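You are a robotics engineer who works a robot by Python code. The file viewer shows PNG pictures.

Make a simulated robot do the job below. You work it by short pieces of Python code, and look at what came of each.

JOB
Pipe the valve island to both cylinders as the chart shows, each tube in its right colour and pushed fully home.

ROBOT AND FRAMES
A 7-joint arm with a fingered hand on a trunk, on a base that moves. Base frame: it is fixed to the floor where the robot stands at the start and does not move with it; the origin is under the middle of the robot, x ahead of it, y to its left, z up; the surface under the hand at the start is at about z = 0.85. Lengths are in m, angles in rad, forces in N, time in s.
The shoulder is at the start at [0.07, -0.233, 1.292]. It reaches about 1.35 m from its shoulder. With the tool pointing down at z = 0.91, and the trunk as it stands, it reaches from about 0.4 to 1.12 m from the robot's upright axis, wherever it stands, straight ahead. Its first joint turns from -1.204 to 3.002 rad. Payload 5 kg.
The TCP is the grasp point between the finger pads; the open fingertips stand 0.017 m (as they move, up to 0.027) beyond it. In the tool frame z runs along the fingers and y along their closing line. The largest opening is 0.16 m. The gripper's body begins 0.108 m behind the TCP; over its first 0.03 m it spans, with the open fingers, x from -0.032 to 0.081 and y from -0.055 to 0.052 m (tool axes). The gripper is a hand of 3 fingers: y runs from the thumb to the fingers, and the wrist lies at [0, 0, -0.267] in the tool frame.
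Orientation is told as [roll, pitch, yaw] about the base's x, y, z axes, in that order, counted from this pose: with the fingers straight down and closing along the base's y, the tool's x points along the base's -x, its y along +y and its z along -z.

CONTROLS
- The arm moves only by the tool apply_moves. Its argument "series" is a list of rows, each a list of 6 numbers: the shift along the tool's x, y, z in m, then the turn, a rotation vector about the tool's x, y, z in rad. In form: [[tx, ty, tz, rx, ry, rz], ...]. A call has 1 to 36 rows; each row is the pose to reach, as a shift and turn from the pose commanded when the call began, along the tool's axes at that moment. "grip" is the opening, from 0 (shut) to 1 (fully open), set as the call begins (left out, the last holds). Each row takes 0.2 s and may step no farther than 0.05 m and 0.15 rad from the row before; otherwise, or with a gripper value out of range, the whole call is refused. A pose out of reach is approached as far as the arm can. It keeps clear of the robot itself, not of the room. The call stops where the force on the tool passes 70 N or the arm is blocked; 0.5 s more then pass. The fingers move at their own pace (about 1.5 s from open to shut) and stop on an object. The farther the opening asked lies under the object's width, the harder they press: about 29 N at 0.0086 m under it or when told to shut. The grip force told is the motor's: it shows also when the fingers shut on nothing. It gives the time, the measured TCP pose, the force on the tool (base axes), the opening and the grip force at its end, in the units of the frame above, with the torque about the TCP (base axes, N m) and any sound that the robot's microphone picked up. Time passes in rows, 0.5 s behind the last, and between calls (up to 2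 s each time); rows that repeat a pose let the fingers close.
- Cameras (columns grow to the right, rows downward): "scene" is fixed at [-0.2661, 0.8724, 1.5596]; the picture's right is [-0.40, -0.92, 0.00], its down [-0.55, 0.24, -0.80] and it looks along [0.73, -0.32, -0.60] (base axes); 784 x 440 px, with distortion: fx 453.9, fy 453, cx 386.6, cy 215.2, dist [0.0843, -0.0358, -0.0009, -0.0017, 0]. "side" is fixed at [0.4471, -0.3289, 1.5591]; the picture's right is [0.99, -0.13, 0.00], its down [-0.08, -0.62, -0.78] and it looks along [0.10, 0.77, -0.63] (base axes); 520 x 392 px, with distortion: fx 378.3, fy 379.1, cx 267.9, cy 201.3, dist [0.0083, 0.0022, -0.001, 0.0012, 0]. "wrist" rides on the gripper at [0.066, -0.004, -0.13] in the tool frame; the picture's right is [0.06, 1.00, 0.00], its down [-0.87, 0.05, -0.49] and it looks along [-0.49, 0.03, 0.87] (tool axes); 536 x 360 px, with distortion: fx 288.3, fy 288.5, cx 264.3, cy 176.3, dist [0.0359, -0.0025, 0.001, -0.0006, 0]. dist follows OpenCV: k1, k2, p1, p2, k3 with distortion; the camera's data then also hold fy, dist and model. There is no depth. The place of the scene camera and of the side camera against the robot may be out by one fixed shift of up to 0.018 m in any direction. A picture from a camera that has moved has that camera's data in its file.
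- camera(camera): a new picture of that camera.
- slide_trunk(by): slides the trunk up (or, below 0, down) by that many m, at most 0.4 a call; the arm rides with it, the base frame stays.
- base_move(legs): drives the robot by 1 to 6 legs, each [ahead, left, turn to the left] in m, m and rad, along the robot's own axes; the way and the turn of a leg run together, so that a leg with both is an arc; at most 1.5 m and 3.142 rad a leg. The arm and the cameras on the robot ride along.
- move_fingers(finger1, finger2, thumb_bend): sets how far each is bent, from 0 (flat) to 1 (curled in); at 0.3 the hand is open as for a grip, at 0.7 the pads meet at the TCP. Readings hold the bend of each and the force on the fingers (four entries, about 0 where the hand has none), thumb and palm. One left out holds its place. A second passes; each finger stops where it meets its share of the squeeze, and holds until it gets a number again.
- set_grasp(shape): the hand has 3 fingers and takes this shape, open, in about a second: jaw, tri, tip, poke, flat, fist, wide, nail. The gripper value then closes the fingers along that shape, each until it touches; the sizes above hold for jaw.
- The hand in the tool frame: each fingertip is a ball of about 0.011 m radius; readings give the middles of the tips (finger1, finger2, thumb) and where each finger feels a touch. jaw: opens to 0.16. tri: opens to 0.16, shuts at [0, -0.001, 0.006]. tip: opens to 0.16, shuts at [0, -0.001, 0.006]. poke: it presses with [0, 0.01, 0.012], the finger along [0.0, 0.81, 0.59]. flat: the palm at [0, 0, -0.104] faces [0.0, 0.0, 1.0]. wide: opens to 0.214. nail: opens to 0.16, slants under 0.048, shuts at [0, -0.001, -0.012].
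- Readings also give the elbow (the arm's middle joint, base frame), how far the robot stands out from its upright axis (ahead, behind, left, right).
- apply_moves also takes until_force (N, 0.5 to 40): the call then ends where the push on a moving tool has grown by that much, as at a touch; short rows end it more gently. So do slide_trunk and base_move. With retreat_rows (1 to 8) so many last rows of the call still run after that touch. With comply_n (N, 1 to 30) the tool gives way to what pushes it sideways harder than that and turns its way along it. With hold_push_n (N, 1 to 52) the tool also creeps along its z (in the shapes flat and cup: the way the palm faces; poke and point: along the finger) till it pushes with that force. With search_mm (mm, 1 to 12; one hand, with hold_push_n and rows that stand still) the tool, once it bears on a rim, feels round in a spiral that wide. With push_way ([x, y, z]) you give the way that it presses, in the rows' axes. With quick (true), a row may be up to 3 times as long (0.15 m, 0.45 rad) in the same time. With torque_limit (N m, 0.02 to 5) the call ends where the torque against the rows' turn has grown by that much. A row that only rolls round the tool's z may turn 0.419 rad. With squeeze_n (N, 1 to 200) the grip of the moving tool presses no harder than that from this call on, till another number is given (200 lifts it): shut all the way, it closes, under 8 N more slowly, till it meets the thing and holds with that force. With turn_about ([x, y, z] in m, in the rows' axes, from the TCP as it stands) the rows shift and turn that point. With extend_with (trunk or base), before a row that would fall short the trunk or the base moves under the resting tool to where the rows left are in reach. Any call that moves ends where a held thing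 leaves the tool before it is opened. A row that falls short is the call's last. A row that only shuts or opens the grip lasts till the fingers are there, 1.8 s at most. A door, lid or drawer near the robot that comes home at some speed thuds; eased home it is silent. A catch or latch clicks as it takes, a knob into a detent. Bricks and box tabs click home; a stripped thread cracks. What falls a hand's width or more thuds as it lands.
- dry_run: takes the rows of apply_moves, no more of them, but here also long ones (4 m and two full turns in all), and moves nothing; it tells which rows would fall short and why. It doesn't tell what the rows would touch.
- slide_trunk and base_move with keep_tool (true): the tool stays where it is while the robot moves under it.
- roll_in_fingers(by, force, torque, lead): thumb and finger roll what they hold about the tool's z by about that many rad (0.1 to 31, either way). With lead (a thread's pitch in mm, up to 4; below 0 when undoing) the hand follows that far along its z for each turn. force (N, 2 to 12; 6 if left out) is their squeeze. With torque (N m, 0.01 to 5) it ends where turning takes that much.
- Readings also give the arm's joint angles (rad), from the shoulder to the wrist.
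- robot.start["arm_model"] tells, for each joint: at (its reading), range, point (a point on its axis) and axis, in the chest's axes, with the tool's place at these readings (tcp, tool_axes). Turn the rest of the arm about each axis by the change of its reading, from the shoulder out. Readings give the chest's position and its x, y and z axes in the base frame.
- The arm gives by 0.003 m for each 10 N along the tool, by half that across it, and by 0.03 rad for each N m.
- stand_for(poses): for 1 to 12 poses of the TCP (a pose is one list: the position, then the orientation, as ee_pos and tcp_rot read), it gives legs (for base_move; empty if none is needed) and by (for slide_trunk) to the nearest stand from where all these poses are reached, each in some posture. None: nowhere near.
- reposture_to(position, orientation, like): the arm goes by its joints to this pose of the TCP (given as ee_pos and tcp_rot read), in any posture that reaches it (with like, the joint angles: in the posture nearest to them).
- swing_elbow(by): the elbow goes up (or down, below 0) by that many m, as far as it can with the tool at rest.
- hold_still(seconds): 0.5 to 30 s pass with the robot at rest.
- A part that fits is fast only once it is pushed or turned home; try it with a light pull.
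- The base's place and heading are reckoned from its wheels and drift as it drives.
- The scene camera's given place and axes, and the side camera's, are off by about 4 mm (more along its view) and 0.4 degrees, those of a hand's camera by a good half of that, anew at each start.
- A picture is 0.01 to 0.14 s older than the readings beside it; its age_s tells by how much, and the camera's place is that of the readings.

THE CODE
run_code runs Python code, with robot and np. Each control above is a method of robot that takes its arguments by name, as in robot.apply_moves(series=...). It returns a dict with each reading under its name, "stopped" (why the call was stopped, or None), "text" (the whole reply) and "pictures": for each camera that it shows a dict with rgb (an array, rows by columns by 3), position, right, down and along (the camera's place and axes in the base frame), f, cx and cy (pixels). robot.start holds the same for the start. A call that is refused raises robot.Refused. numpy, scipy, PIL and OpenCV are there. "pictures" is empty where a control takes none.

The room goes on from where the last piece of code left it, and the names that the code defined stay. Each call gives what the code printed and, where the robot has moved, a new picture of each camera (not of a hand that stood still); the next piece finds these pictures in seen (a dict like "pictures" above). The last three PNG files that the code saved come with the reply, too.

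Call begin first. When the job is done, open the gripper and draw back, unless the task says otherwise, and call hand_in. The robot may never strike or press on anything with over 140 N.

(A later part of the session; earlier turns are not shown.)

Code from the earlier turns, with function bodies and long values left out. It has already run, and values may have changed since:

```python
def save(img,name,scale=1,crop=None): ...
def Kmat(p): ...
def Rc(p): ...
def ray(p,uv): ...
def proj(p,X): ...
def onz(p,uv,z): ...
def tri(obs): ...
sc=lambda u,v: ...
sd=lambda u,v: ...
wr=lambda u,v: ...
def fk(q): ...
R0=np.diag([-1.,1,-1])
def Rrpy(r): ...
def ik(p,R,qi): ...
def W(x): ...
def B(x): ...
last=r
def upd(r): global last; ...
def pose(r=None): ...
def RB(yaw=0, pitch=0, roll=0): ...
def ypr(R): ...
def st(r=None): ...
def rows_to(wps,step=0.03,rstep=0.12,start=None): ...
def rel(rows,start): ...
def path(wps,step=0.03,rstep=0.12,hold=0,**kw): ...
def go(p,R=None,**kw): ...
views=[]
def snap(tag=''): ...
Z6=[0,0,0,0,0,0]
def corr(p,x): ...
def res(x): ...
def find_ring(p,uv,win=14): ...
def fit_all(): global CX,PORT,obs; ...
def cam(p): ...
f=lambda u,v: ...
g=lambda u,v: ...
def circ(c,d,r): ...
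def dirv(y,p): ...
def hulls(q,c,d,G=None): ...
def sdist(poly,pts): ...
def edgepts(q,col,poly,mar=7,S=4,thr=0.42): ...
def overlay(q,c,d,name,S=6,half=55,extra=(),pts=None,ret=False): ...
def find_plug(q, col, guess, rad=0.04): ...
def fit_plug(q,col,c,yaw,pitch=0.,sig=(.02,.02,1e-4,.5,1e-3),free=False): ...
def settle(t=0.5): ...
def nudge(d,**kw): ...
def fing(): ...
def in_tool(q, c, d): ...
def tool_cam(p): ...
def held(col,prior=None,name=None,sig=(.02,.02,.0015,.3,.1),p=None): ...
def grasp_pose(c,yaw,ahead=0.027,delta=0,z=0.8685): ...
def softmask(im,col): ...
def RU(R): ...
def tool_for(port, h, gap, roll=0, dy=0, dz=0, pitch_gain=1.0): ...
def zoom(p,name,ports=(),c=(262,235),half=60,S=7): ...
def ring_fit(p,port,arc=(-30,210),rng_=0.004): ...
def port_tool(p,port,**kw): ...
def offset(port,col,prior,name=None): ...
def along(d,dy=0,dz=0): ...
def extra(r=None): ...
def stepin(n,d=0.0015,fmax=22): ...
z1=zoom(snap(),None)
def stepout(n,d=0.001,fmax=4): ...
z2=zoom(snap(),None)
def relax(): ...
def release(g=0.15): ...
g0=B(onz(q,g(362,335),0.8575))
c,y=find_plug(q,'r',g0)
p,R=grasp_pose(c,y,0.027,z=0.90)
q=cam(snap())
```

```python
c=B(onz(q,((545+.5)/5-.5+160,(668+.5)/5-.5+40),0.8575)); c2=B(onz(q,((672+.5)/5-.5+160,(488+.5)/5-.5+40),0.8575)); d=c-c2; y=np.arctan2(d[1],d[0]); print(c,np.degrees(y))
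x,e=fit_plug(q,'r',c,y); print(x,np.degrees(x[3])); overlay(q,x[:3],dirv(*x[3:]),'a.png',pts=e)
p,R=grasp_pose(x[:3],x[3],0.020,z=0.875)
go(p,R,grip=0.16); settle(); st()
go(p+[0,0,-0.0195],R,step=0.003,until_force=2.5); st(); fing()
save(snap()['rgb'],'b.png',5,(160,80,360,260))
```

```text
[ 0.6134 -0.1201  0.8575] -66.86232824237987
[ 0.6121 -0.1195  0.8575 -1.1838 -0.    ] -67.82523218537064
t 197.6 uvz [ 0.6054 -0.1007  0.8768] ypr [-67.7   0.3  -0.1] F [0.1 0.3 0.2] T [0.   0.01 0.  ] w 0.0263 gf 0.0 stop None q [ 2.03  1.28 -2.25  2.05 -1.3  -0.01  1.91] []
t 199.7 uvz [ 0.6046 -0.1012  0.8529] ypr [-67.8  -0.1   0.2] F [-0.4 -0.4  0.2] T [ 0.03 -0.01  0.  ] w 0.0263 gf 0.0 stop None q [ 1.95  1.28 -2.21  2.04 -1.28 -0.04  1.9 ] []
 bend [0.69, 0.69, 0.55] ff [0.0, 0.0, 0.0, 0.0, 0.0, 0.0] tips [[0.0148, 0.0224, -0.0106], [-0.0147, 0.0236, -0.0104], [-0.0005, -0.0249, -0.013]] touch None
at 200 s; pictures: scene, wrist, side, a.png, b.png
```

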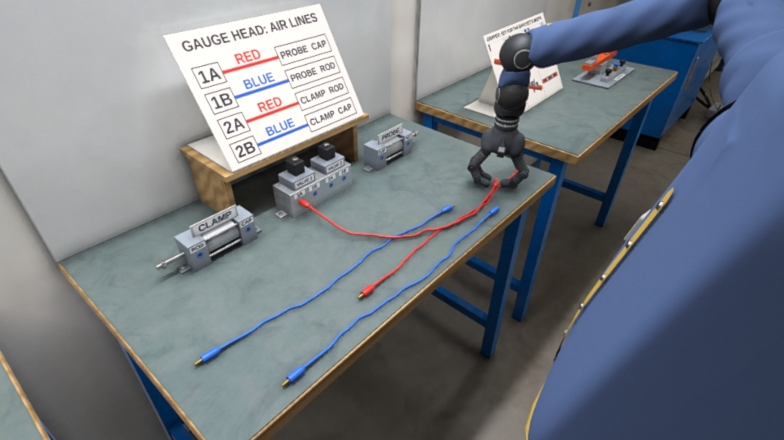

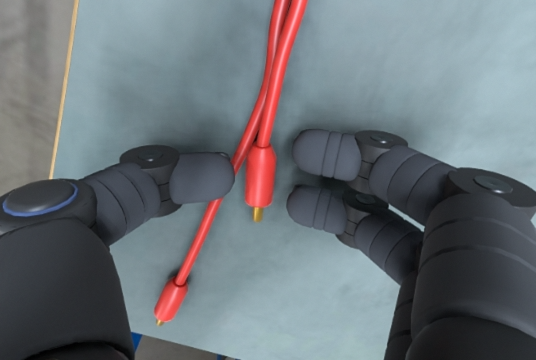

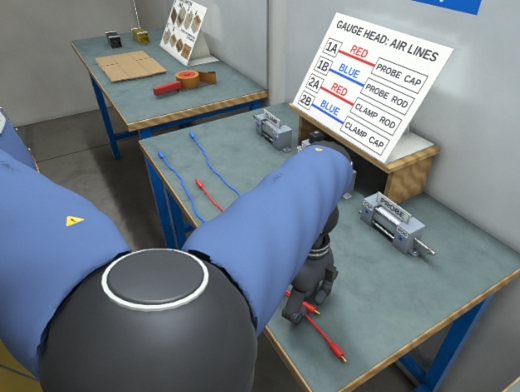

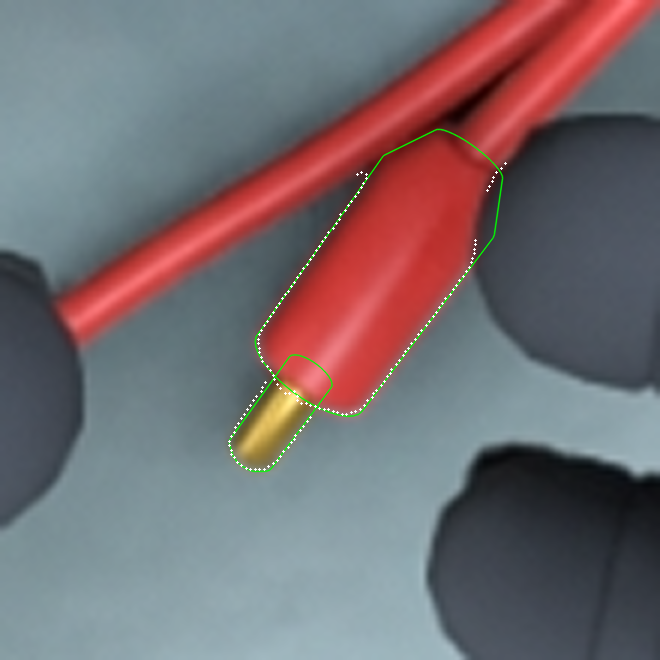

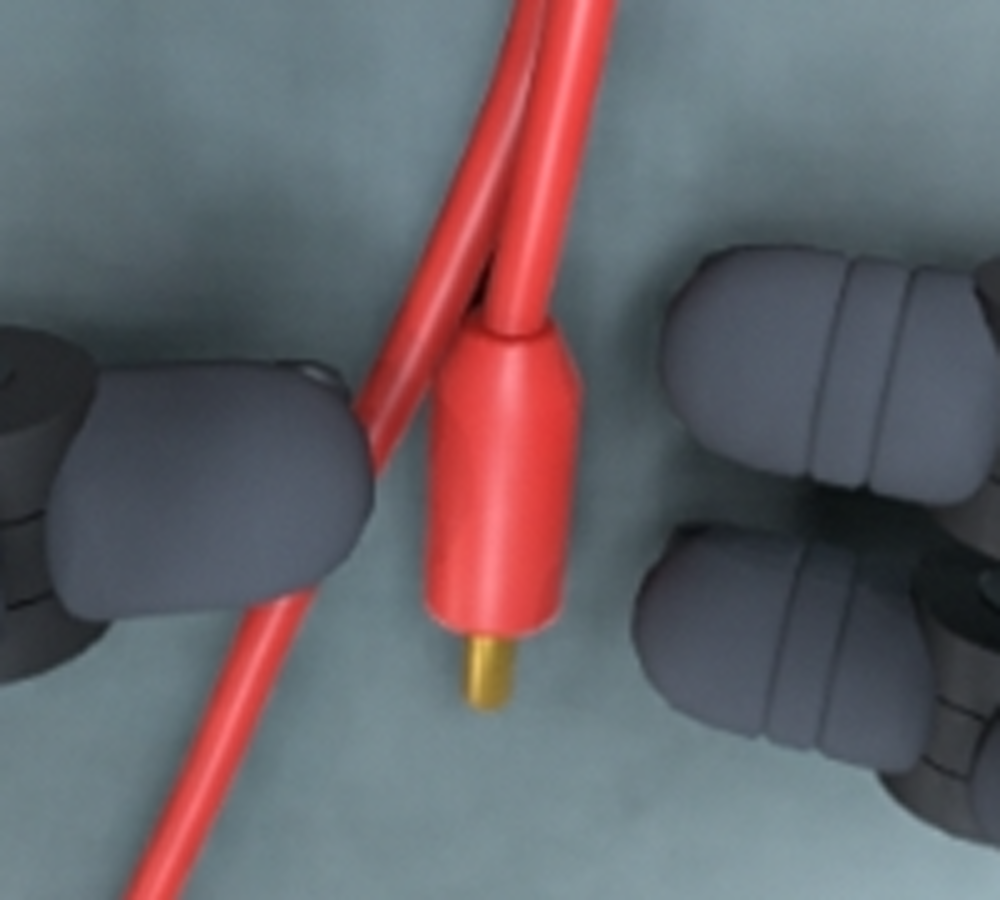

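```python
nudge([0,0,0.001]); upd(robot.apply_moves(series=[Z6]*8,grip=0.0,squeeze_n=6)); settle(); st(); fing()
i1=snap()['rgb']
nudge([0.01,0.004,0.004],step=0.003); settle(); st(); fing(); i2=snap()['rgb']
save(np.hstack([i1[60:260,160:360],i2[60:260,160:360]]),'a.png',4)
```

```text
t 203.5 uvz [ 0.6033 -0.1007  0.8547] ypr [-67.8  -0.1   0.2] F [-0.3 -0.3  0.3] T [0.   0.01 0.01] w 0.0046 gf 5.6 stop None q [ 1.96  1.29 -2.21  2.04 -1.28 -0.03  1.9 ] []
 bend [0.73, 0.73, 0.59] ff [3.3, 3.4, 0.0, 0.1, 6.4, 0.0] tips [[0.0149, 0.0127, -0.0109], [-0.015, 0.0122, -0.0107], [0.0003, -0.0174, -0.0131]] touch [[0.0085, 0.0045, -0.0022], [-0.0102, 0.0054, -0.0029], [-0.0035, -0.0095, -0.0044]]
t 205.1 uvz [ 0.6147 -0.0977  0.8599] ypr [-67.8  -0.1   0.2] F [-1.1 -0.   0. ] T [-0.   -0.01  0.  ] w 0.0046 gf 6.3 stop None q [ 1.95  1.26 -2.2   2.02 -1.28 -0.02  1.9 ] []
 bend [0.73, 0.73, 0.59] ff [3.3, 3.5, 0.0, 0.1, 6.3, 0.0] tips [[0.0149, 0.0127, -0.0109], [-0.015, 0.0122, -0.0107], [0.0003, -0.0174, -0.0131]] touch [[0.0092, 0.0052, -0.0012], [-0.0095, 0.0053, -0.0028], [-0.0047, -0.0091, -0.0034]]
at 205 s; pictures: scene, wrist, side, a.png
```

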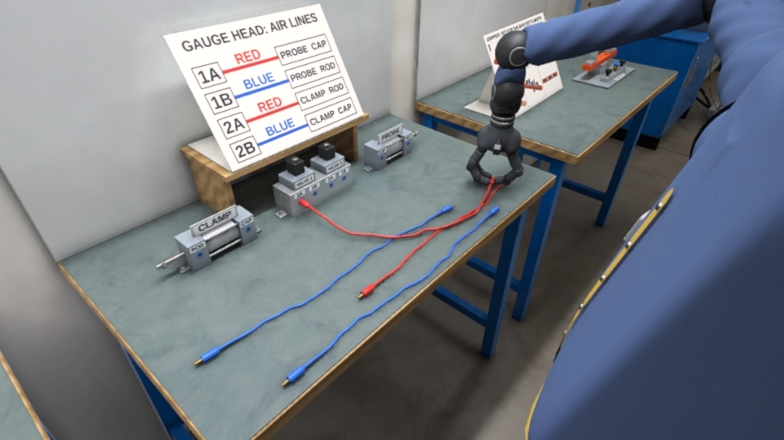

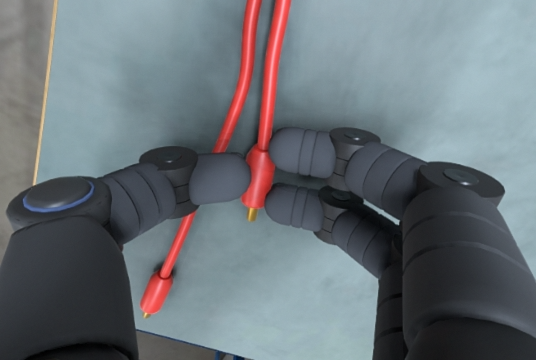

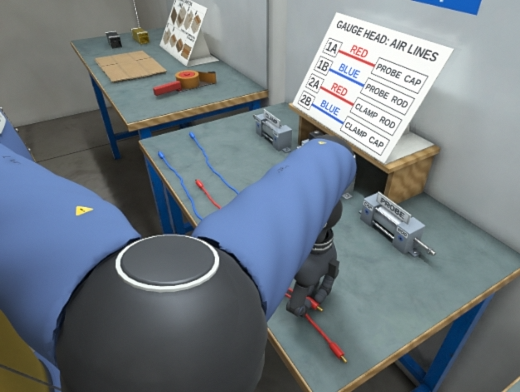

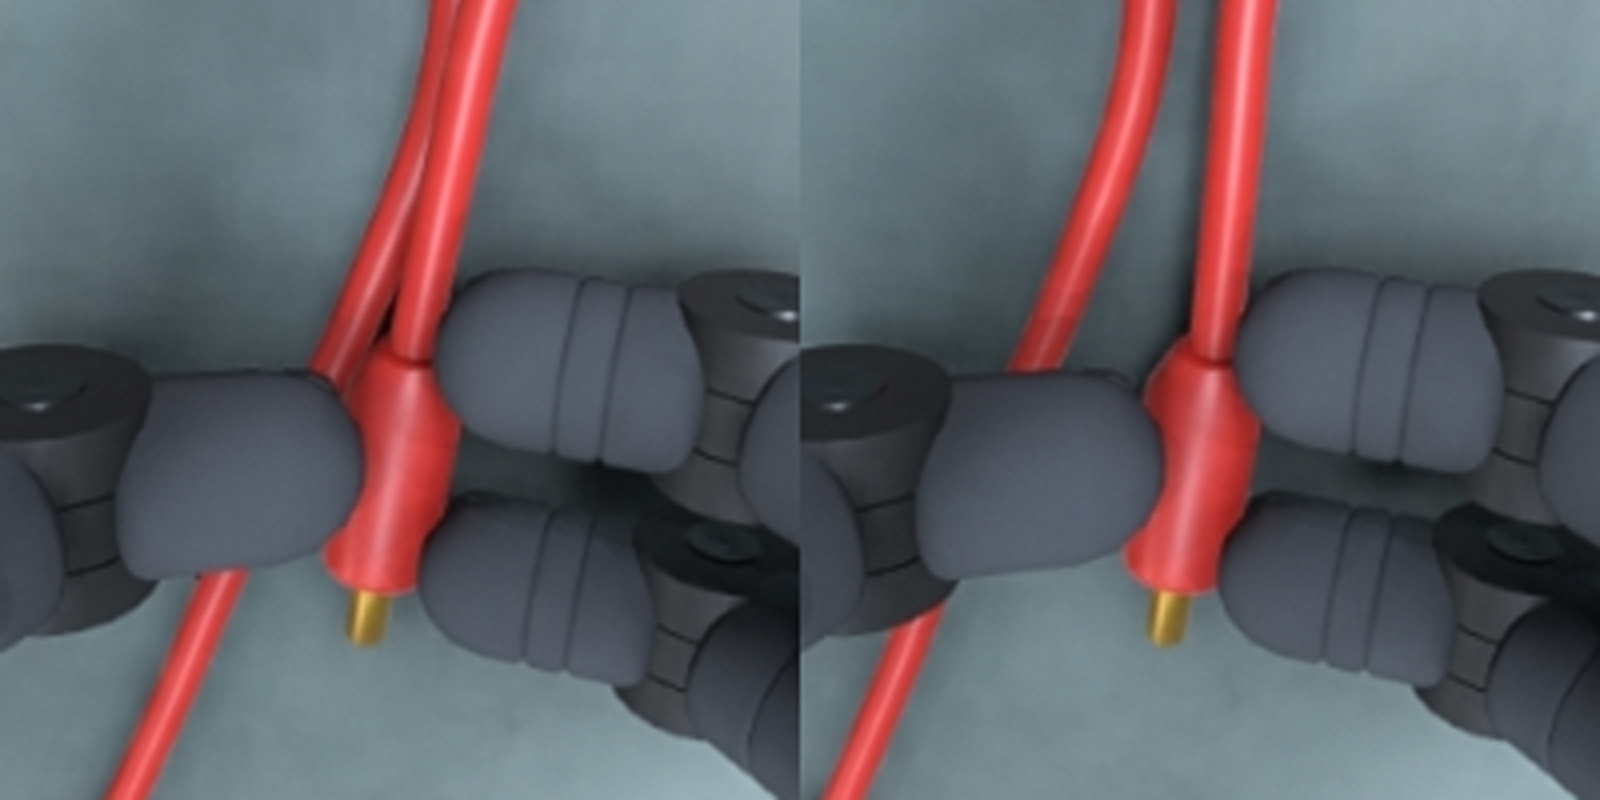

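```python
path([([0.63,-0.095,0.89],RB(-65)),([0.72,-0.09,0.89],RB(-45)),([0.73,-0.09,0.862],RB(-45))],step=0.012); settle(); st(); fing()
nudge([0,0,-0.012],step=0.002,until_force=2); st()
upd(robot.apply_moves(series=[Z6]*3,grip=0.18)); nudge([0,0,0.04],step=0.01); settle(); st()
save(snap()['rgb'],'a.png',2.5)
```

```text
t 208.8 uvz [ 0.7296 -0.0887  0.8617] ypr [-44.9   0.1  -0.1] F [-0.  -0.8 -0.1] T [ 0.02 -0.02  0.04] w 0.0052 gf 6.2 stop None q [ 1.92  1.07 -2.2   1.78 -1.22  0.09  1.46] []
 bend [0.73, 0.73, 0.59] ff [3.1, 3.6, 0.1, 0.0, 6.2, 0.0] tips [[0.0149, 0.0127, -0.0109], [-0.015, 0.0122, -0.0107], [0.0003, -0.0174, -0.0131]] touch [[0.0084, 0.005, -0.0023], [-0.0102, 0.0055, -0.0022], [-0.0046, -0.0088, -0.0051]]
t 210.5 uvz [ 0.73   -0.0899  0.8542] ypr [-44.9   0.1  -0.1] F [ 0.4 -0.2  1. ] T [ 0.01 -0.    0.01] w 0.0052 gf 5.7 stop stopped in row 6: the force on the tool changed by as much as was asked; the commanded pose now lies on the row's line, as far along as the tool got q [ 1.9   1.07 -2.2   1.78 -1.22  0.08  1.46] []
t 214.8 uvz [ 0.7295 -0.0898  0.894 ] ypr [-45.    0.1  -0.1] F [ 0.2 -0.1  0.2] T [-0.    0.01  0.01] w 0.0292 gf 0.0 stop None q [ 1.95  1.08 -2.17  1.79 -1.28  0.11  1.46] []
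at 215 s; pictures: scene, wrist, side, a.png
```

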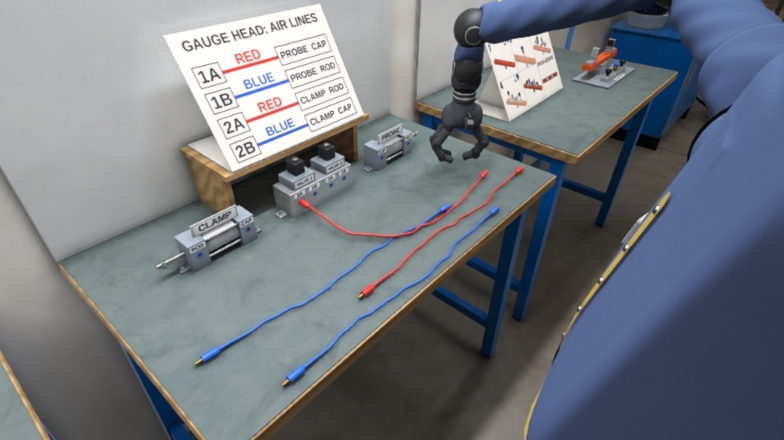

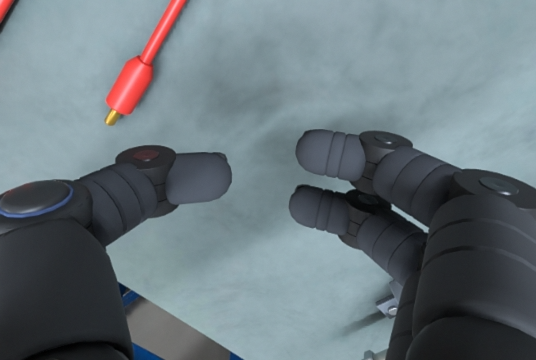

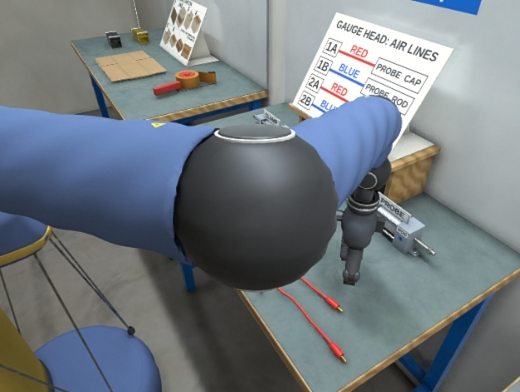

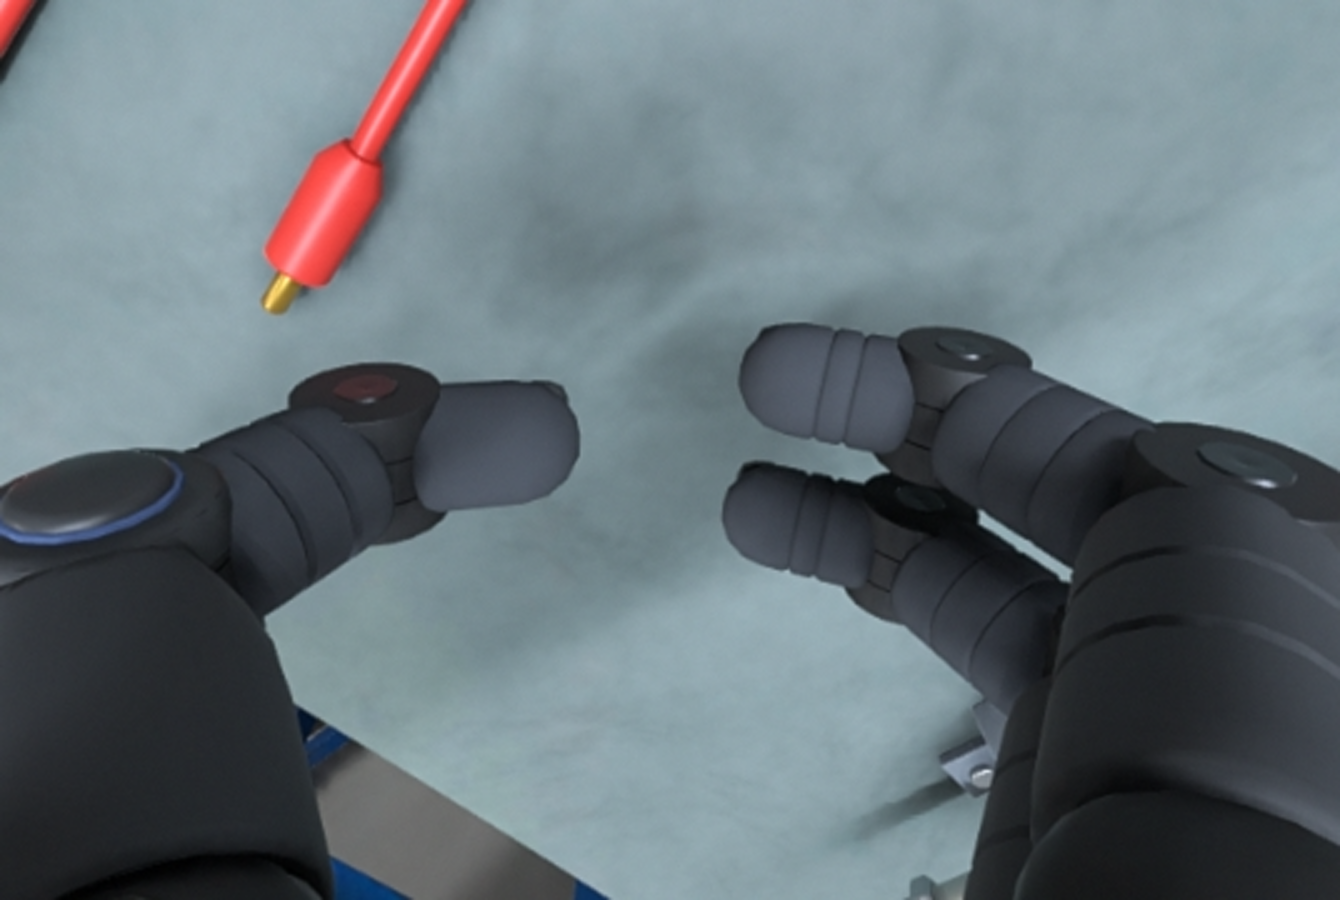

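```python
def locate(col,guess,yaw=None,name=None,rad=0.05):
    q=cam(snap()); c,y=find_plug(q,col,np.array(guess),rad)
    if yaw is not None and abs((y-yaw+np.pi)%(2*np.pi)-np.pi)>0.25: y=yaw
    x,e=fit_plug(q,col,c,y); x,e=fit_plug(q,col,x[:3],x[3])
    print(' plug',np.round(x[:3],4),round(np.degrees(x[3]),1))
    if name: overlay(q,x[:3],dirv(*x[3:]),name,pts=e)
    return x
AHEAD=0.0265
def straddle(col,x,op=0.18):
    p,R=grasp_pose(x[:3],x[3],AHEAD,z=0.885)
    go(p,R,grip=op,step=0.02); settle()
    x=locate(col,x[:3]+0.007*dirv(*x[3:]),x[3],rad=0.02)
    p,R=grasp_pose(x[:3],x[3],AHEAD,z=0.869)
    go(p,R,step=0.008); settle()
    # last correction straight from the picture
    q=cam(snap()); x,e=fit_plug(q,col,x[:3],x[3]); c,d=in_tool(q,x[:3],dirv(*x[3:])); c=R0@c; d=R0@d
    print(' in tool',np.round(c*1000,1),round(np.degrees(np.arctan2(d[1],d[0])),1))
    ymid=c[1]-0.02*d[1]
    nudge(RU(pose()[1])@[c[0]-AHEAD,ymid+0.0007,0]+[0,0,-0.010],step=0.005,until_force=3)
    if not last['stopped']: nudge([0,0,-0.014],step=0.002,until_force=2)
    st(); fing(); overlay(cam(snap()),x[:3],dirv(*x[3:]),'a.png',half=90,S=4)
    return x
def close(col):
    upd(robot.apply_moves(series=[Z6]*2,hold_push_n=3))
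    upd(robot.apply_moves(series=[Z6]*8,grip=0.0,squeeze_n=8,hold_push_n=3)); settle(); st(); fing()
    z=0.8575-pose()[0][2]; print(' z',z)
    h0,i0=held(col,prior=np.array([AHEAD,0,0.0085,0,0]),sig=(.02,.02,1e-4,.3,.001))
    nudge([0,0,0.010],step=0.004); upd(robot.apply_moves(series=[Z6]*3,grip=0.0,squeeze_n=18)); settle(1.5); st(); fing()
    h,i1=held(col,prior=h0,sig=(.02,.02,1e-4,.3,.1)); save(np.hstack([i0,i1]),'b.png')
    return h
x=locate('r',[0.665,-0.135]); x=straddle('r',x)
```

```text
plug [ 0.6592 -0.1391  0.8576] -81.1
 plug [ 0.6599 -0.1394  0.8575] -81.2
 in tool [ 27.7  -1.  -14.1] -0.3
t 221.1 uvz [ 0.656  -0.1156  0.8495] ypr [-80.9  -0.    0.1] F [ 0.8 -0.   0. ] T [ 0.01 -0.03 -0.02] w 0.0289 gf 0.0 stop stopped in row 7: the force on the tool changed by as much as was asked; the commanded pose now lies on the row's line, as far along as the tool got q [ 1.9   1.22 -2.17  1.91 -1.26  0.    2.07] []
 bend [0.68, 0.68, 0.53] ff [0.0, 0.7, 0.1, 0.1, 0.0, 0.1] tips [[0.0147, 0.0244, -0.0115], [-0.015, 0.0259, -0.012], [-0.0006, -0.0264, -0.0144]] touch [None, [-0.0153, 0.0178, -0.0011], None]
at 221 s; pictures: scene, wrist, side, a.png
```

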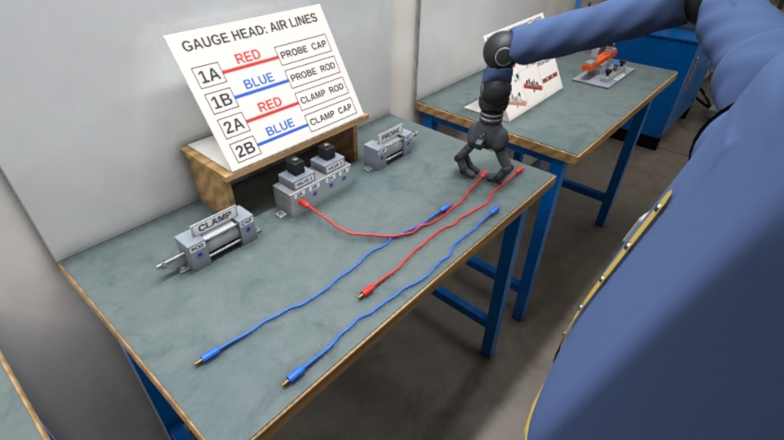

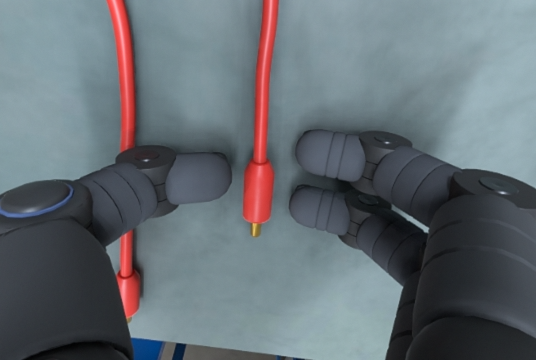

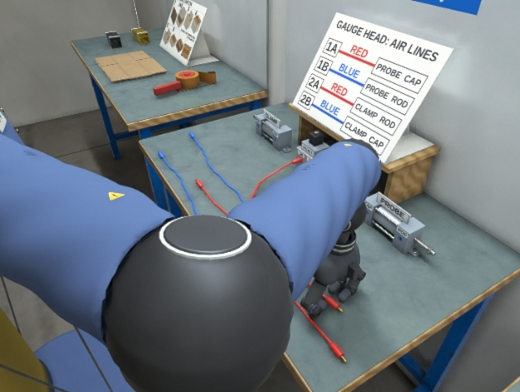

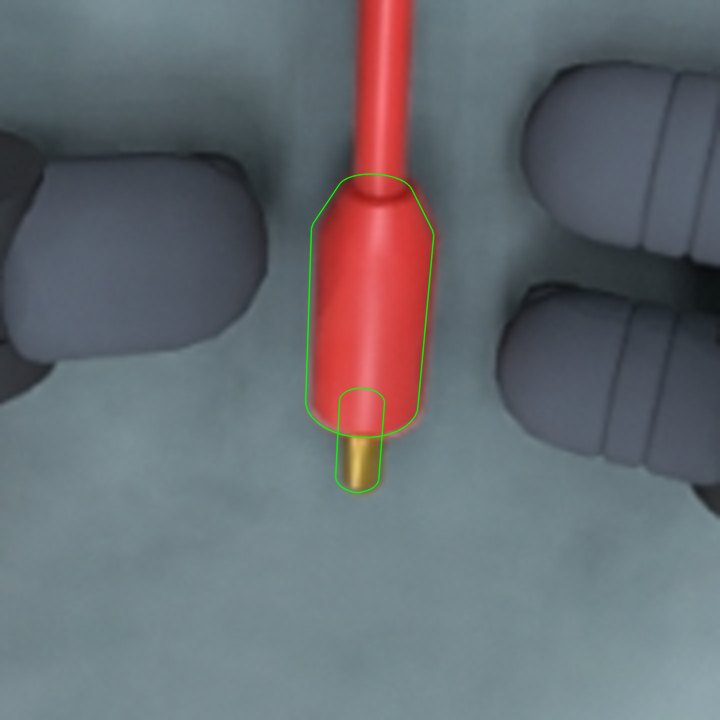

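```python
h=close('r')
```

```text
t 224.3 uvz [ 0.6558 -0.1155  0.8496] ypr [-80.9   0.1   0.1] F [-0.1  1.3  1.7] T [-0.01 -0.02  0.  ] w 0.0055 gf 8.5 stop None q [ 1.9   1.22 -2.17  1.91 -1.26  0.    2.07] []
 bend [0.75, 0.73, 0.58] ff [2.6, 3.5, 0.0, 0.0, 8.0, 0.0] tips [[0.0151, 0.0071, -0.0118], [-0.0147, 0.0155, -0.0118], [0.0008, -0.0183, -0.0131]] touch [[0.0114, 0.0047, -0.0072], [-0.0158, 0.006, -0.0101], [0.0014, -0.009, -0.009]]
 z 0.007900000000000018
 held face [25.3 -0.3  8.5] yaw,pitch [ 3.4 -0. ] tip [39.3  0.5  8.5]
t 227.9 uvz [ 0.656  -0.1145  0.8586] ypr [-80.9   0.1   0.1] F [ 0.1 -0.2 -1.1] T [ 0.02  0.02 -0.02] w 0.0035 gf 12.6 stop None q [ 1.91  1.22 -2.16  1.91 -1.28  0.01  2.07] []
 bend [0.75, 0.73, 0.58] ff [3.0, 6.0, 0.0, 0.0, 12.7, 0.0] tips [[0.0151, 0.0065, -0.0114], [-0.0152, 0.0136, -0.0116], [-0.0005, -0.0169, -0.013]] touch [[0.008, 0.0023, -0.0094], [-0.0154, 0.006, -0.0101], [-0.0003, -0.0096, -0.0098]]
 held face [25.1 -0.9  8.5] yaw,pitch [ 1.  -0.9] tip [39.1 -0.6  8.2]
at 228 s; pictures: scene, wrist, side, b.png
```

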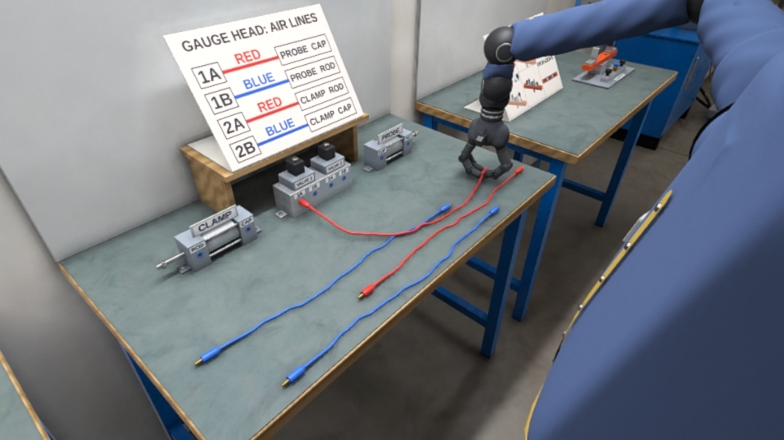

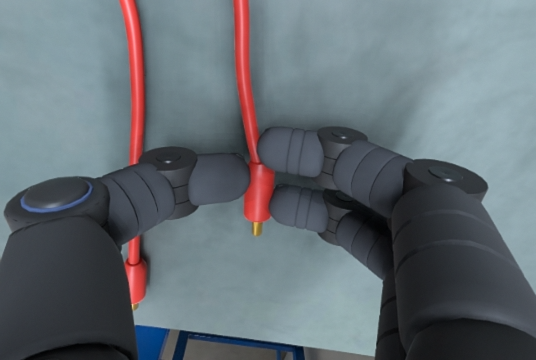

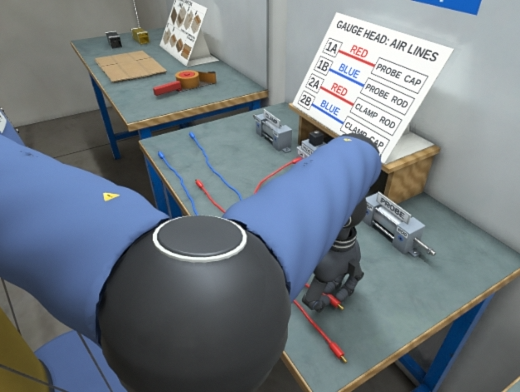

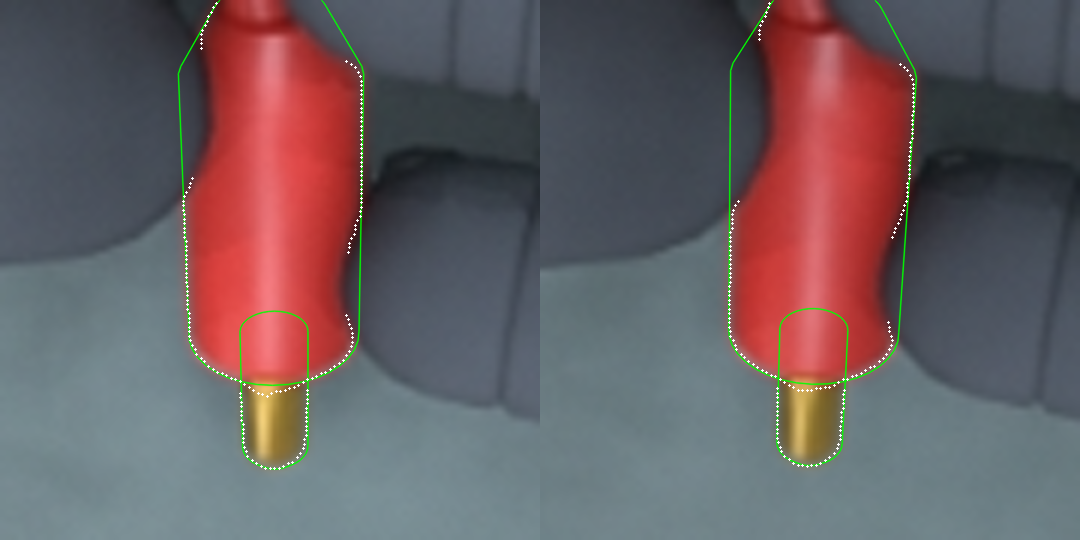

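```python
def line_up(port,col,h,roll=0):
    hh=h.copy(); hh[4]=0
    hh,_=held(col,prior=hh,sig=(.02,.02,1e-4,.3,.001))
    p,R=tool_for(port,hh,0.018,roll); go(p,R,step=0.008,until_force=6); settle(); st()
    e,hh=offset(port,col,hh)
    nudge(along(e[0]-0.008,e[1],e[2]),step=0.004,until_force=4); settle(); st(); fing()
    e,hh=offset(port,col,hh,'a.png')
    return e,hh
hh=h.copy(); hh[4]=0
p,R=tool_for('PC',hh,0.03)
path([([0.67,-0.10,0.92],RB(-70)),([0.76,-0.02,0.93],RB(-25)),(p+[-0.02,0,0.02],R),(p,R)],step=0.015); settle(); st(); fing()
e,hh=line_up('PC','r',hh)
```

```text
t 233.3 uvz [0.8366 0.042  0.882 ] ypr [-2.   0.1  0.1] F [-0.4 -0.  -0.7] T [ 0.01 -0.03  0.  ] w 0.0034 gf 12.3 stop None q [ 1.86  0.78 -2.15  1.62 -1.19  0.18  0.84] []
 bend [0.75, 0.73, 0.58] ff [2.8, 5.8, 0.1, 0.0, 12.4, 0.0] tips [[0.0151, 0.0065, -0.0114], [-0.0152, 0.0136, -0.0116], [-0.0005, -0.0169, -0.013]] touch [[0.0082, 0.0026, -0.0091], [-0.0157, 0.0062, -0.0093], [-0.0002, -0.0092, -0.01]]
 held face [25.  -0.9  8.4] yaw,pitch [0.2 0. ] tip [39.  -0.8  8.4]
t 234.8 uvz [0.8487 0.0411 0.8817] ypr [-0.3 -0.1 -0.3] F [ 0.2 -0.2  0.1] T [ 0.02 -0.02 -0.01] w 0.0034 gf 12.0 stop None q [ 1.87  0.76 -2.17  1.58 -1.18  0.2   0.81] []
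 held face [24.7 -1.2  8.4] yaw,pitch [ 1.9 -0. ] tip [38.7 -0.7  8.4]
 port - tip (mm) [18.7  0.1 -0.1] ring [254.8 258.1] 74
t 236.2 uvz [0.8596 0.0414 0.8799] ypr [-0.4  0.1 -0.3] F [0.1 0.6 0.5] T [-0.04 -0.01  0.02] w 0.0034 gf 13.1 stop None q [ 1.86  0.74 -2.16  1.55 -1.18  0.21  0.79] []
 bend [0.75, 0.73, 0.58] ff [2.7, 5.7, 0.1, 0.0, 12.4, 0.0] tips [[0.0151, 0.0065, -0.0114], [-0.0152, 0.0136, -0.0116], [-0.0005, -0.0169, -0.013]] touch [[0.0085, 0.0031, -0.0088], [-0.0149, 0.0061, -0.0102], [0.0, -0.0095, -0.0102]]
 held face [24.6 -1.1  8.4] yaw,pitch [ 2.6 -0. ] tip [38.6 -0.5  8.4]
 port - tip (mm) [ 8.3 -0.3  0.8] ring [255.3 245.5] 67
at 236 s; pictures: scene, wrist, side, a.png
```

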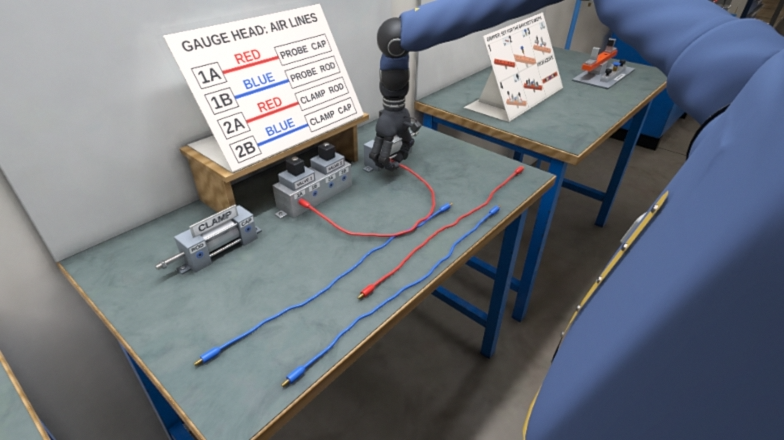

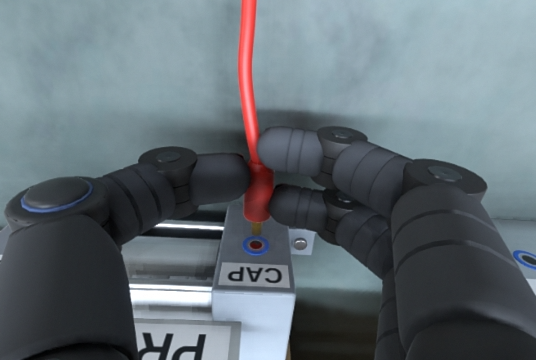

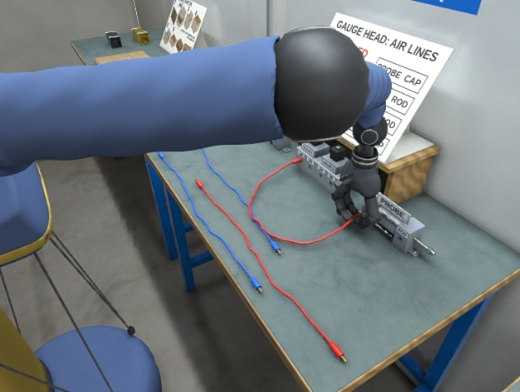

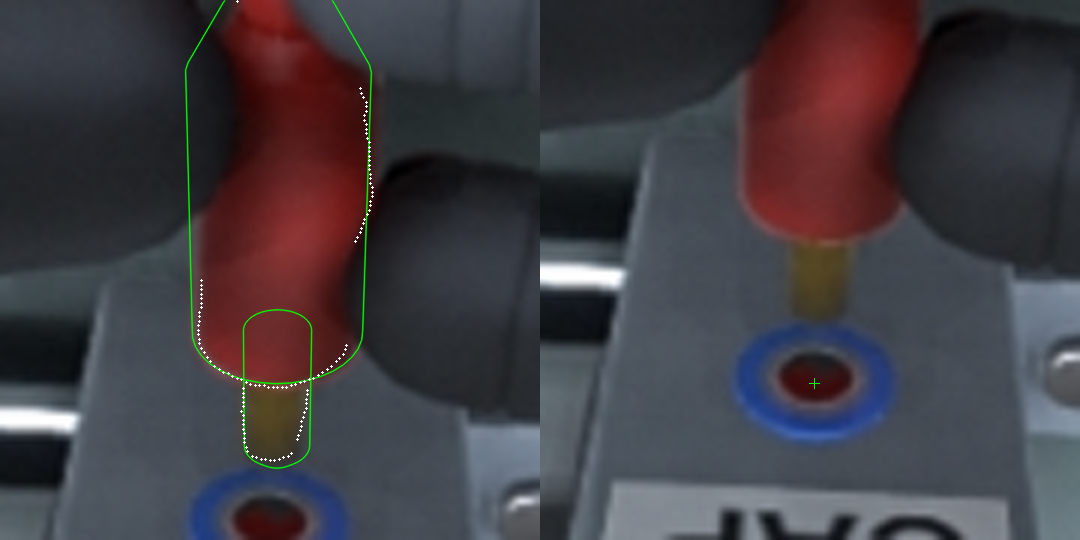

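```python
def enter(port,e,dz=0.0):
    u0=B(last['ee_pos'])[0]
    nudge(along(0.003,e[1],dz),step=0.002,until_force=4)
    nudge(along(e[0]+0.001),step=0.001,until_force=4); settle(); st()
    print(' depth about',round(1000*(B(last['ee_pos'])[0]-u0-e[0]),1),'mm')
    return zoom(snap(),'a.png',[port])
enter('PC',e,0.0004);
```

```text
t 240.2 uvz [0.8709 0.0415 0.881 ] ypr [-0.2 -0.1 -0.3] F [-1.2  0.4  0.9] T [-0.   -0.03 -0.01] w 0.0019 gf 12.7 stop None q [ 1.85  0.73 -2.16  1.52 -1.18  0.22  0.78] []
 depth about 3.0 mm
at 240 s; pictures: scene, wrist, side, a.png
```

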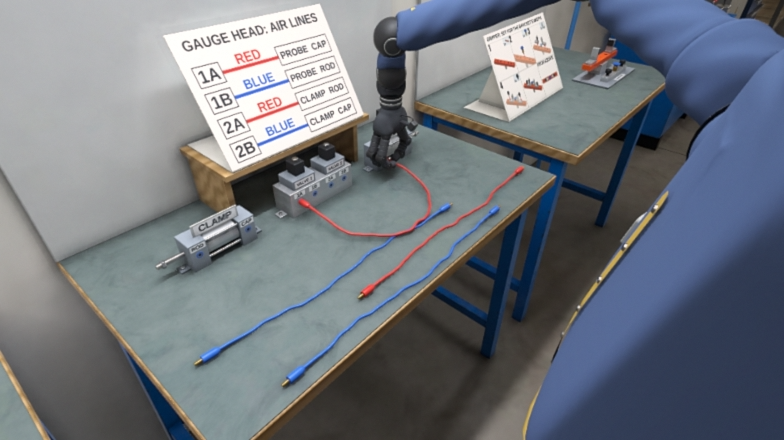

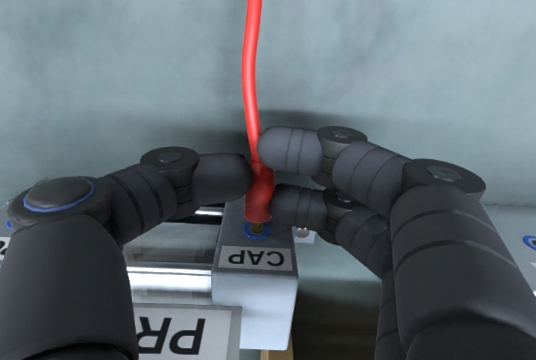

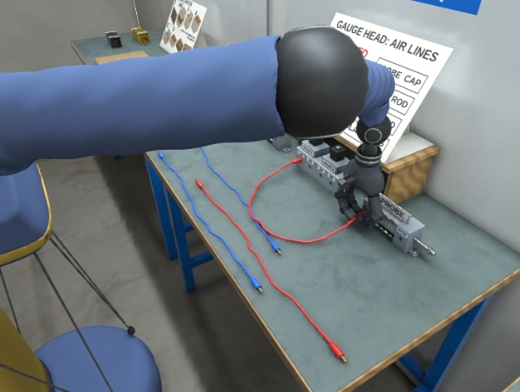

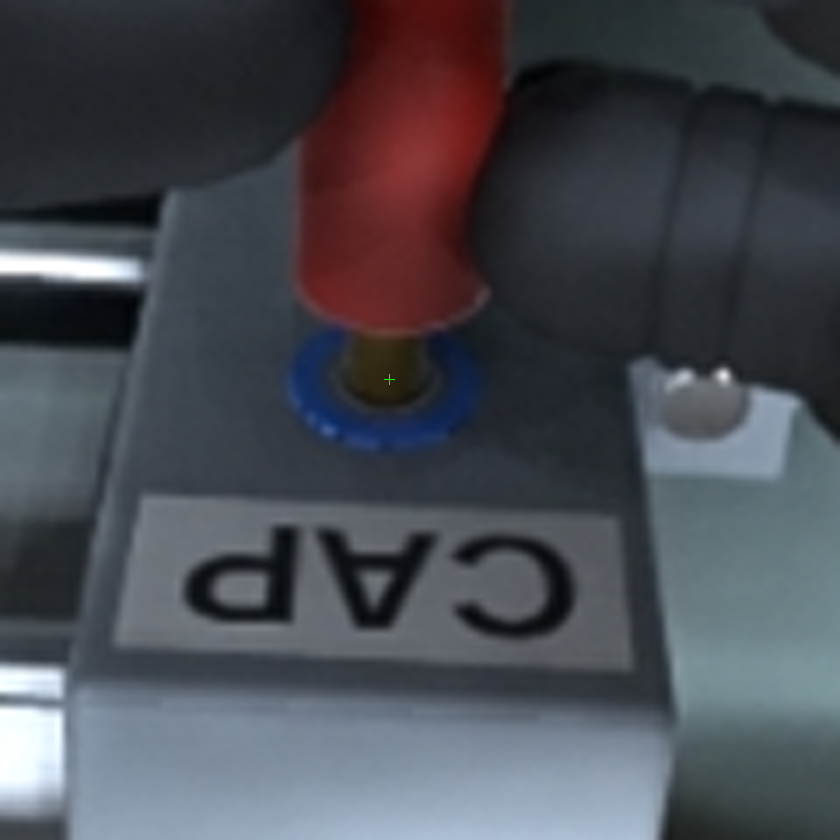

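```python
def home(fmax=18,n=18):
    snapd=False
    for i in range(n):
        nudge(along(0.0015),hold=2); F=B(last['mean force'])
        print(np.round(B(last['ee_pos']),4),np.round(F,1),last['finger forces'],last.get('heard',''))
        snapd|='snap' in str(last.get('heard',''))
        if -F[0]>fmax or abs(F[1])>8 or abs(F[2])>8: break
    z1=zoom(snap(),None)
    if snapd:
        nudge(along(-0.003),step=0.001); stepout(10,0.001,3.5)
    z2=zoom(snap(),None); save(np.hstack([z1,z2]),'a.png'); return snapd
ok=home(); print(ok)
```

```text
[0.8712 0.0406 0.8813] [-3.9  1.2  0.8] [3.9, 9.6, 0.1, 0.0, 16.6, 0.1] 
[0.8736 0.0416 0.8808] [-2.8  1.5  0.8] [4.1, 9.8, 0.0, 0.1, 17.1, 0.0] 
[0.8729 0.0412 0.8818] [-4.1  1.   1. ] [4.2, 9.3, 0.1, 0.0, 17.7, 0.1] 
[0.8753 0.0418 0.8812] [-7.2  0.8  1. ] [5.0, 9.5, 0.0, 0.0, 17.5, 0.0] 
[0.8758 0.0417 0.8812] [-8.3  1.   1. ] [5.4, 9.7, 0.1, 0.0, 17.5, 0.1] 
[0.8761 0.0421 0.8801] [-11.7   0.6   3.4] [6.2, 9.7, 0.1, 0.1, 19.0, 0.0] 
[0.8765 0.0409 0.8806] [-14.8   1.3   3.3] [7.3, 10.5, 0.0, 0.0, 18.9, 0.0] 
[0.8806 0.0413 0.8797] [-12.6   1.9   3. ] [6.4, 11.0, 0.0, 0.1, 18.8, 0.1] snap
[0.8806 0.0405 0.8806] [-13.4   1.2   2.3] [6.5, 12.7, 0.1, 0.0, 18.5, 0.1] 
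[0.8808 0.0407 0.8806] [-17.2   1.4   2.6] [7.5, 13.0, 0.0, 0.0, 18.9, 0.0] 
[0.8809 0.0406 0.8806] [-20.9   1.6   3. ] [8.5, 13.6, 0.0, 0.1, 19.0, 0.0] 
[0.8806 0.0405 0.8808] [-9.4  2.2  2. ] 
[0.8805 0.0406 0.8809] [-6.4  2.   1.2] 
[0.8804 0.0408 0.8807] [-4.  -0.4  2.4] 
[0.8803 0.0409 0.881 ] [-2.3 -0.1  1.3] 
[0.8794 0.0416 0.8808] [2.6 0.4 0.6] 
[0.8793 0.0413 0.8808] [5.6 1.2 0.8] 
True
at 253 s; pictures: scene, wrist, side, a.png
```

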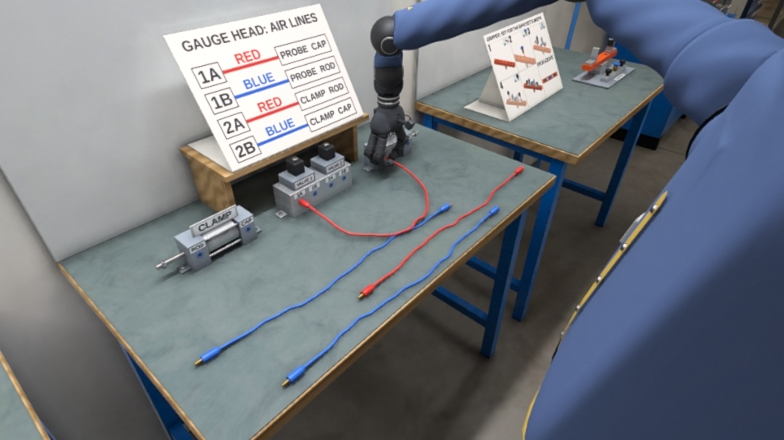

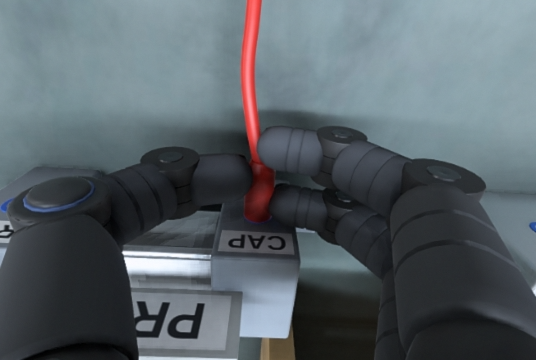

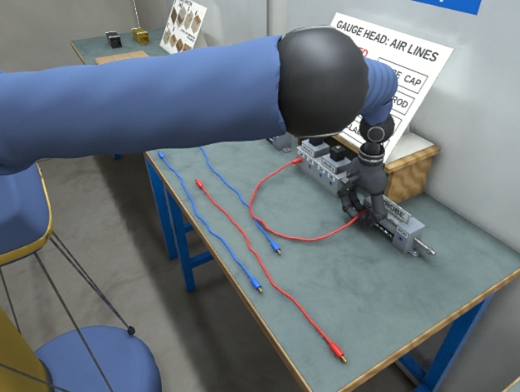

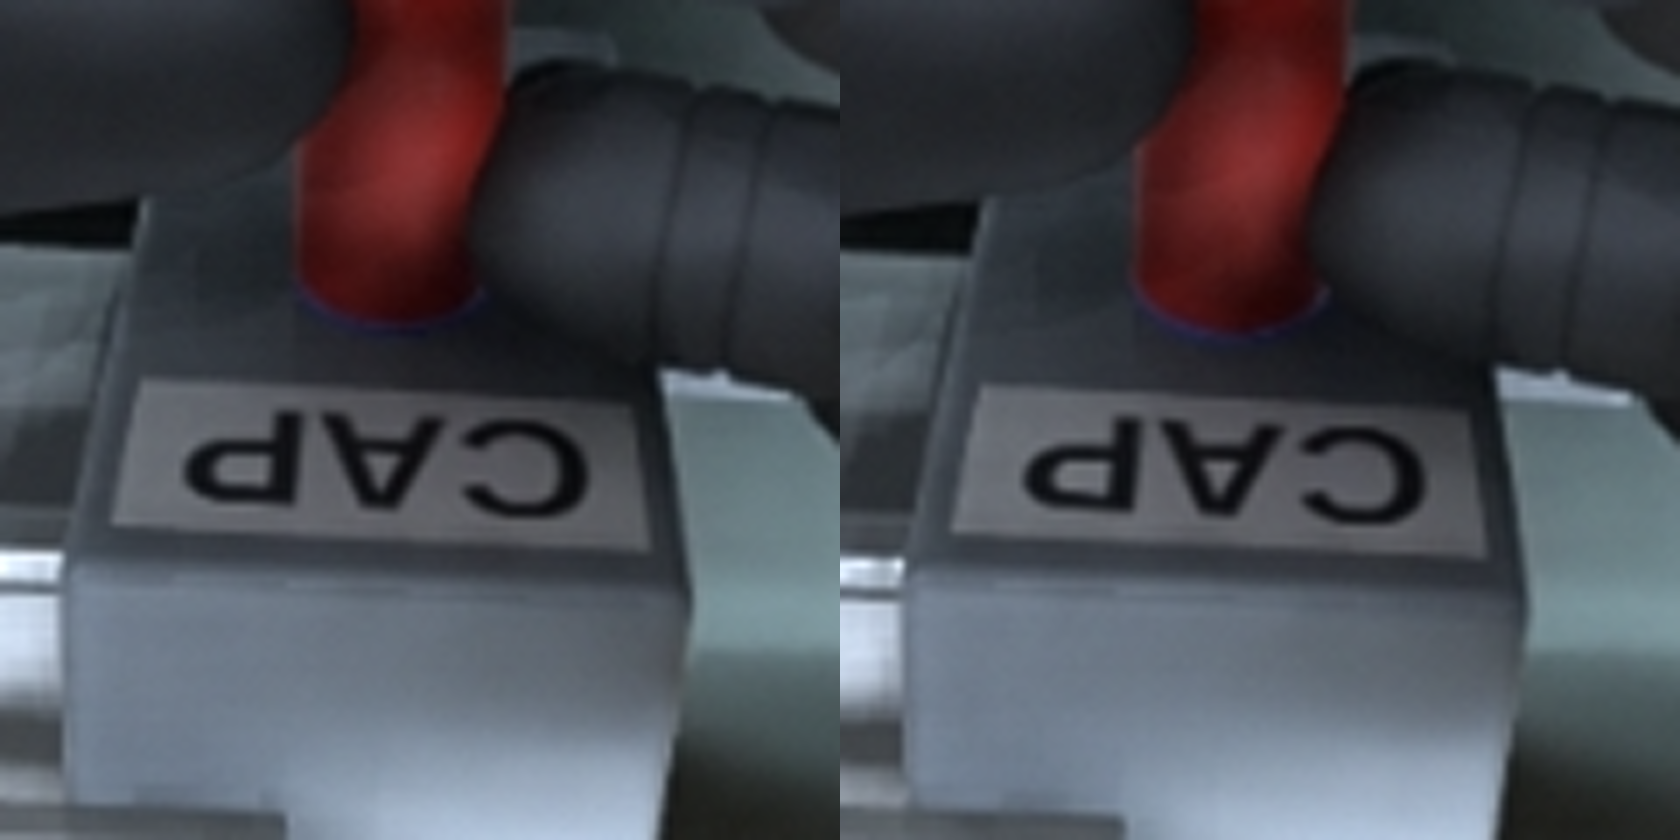

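```python
def release(g=0.15):
    nudge(along(0.002)); F=B(settle(0.5)['wrist_force'])
    if np.linalg.norm(F)>2.5: nudge(np.clip(F*0.0002,-0.002,0.002))
    upd(robot.apply_moves(series=[Z6]*4,grip=g)); st(); extra()
    up=RU(pose()[1])[:,2]
    nudge(up*0.004+[-0.004,0,0],until_force=6); nudge(up*0.03+[-0.01,0,0],step=0.006,until_force=6); st()
    nudge([-0.03,0,0.03]); settle(); save(snap()['rgb'],'a.png',2)
release()
go([0.645,0.11,0.93],RB(-85),grip=0.18); settle(); st()
x=locate('b',[0.643,0.065],name='b.png')
```

```text
t 256.5 uvz [0.88   0.0411 0.8807] ypr [-0.4 -0.1 -0.2] F [-0.3  1.   0.5] T [ 0.02 -0.03  0.02] w 0.0249 gf 0.0 stop None q [ 1.84  0.72 -2.15  1.48 -1.19  0.23  0.76] []
   {'mean force': [-0.64, 0.35, 0.54]}
t 258.9 uvz [0.866  0.0423 0.9161] ypr [-0.4  0.1 -0.2] F [ 0.6  0.5 -0.7] T [-0.02 -0.   -0.03] w 0.0242 gf 0.1 stop None q [ 1.9   0.74 -2.15  1.54 -1.23  0.24  0.78] []
t 264.2 uvz [0.6438 0.1102 0.9294] ypr [-85.1  -0.1  -0.2] F [ 0.2 -0.6  0. ] T [-0.01 -0.   -0.02] w 0.0273 gf 0.0 stop None q [ 1.95  0.94 -2.07  2.15 -1.3   0.09  2.65] []
 plug [0.6423 0.0722 0.8575] -95.0
at 264 s; pictures: scene, wrist, side, a.png, b.png
```

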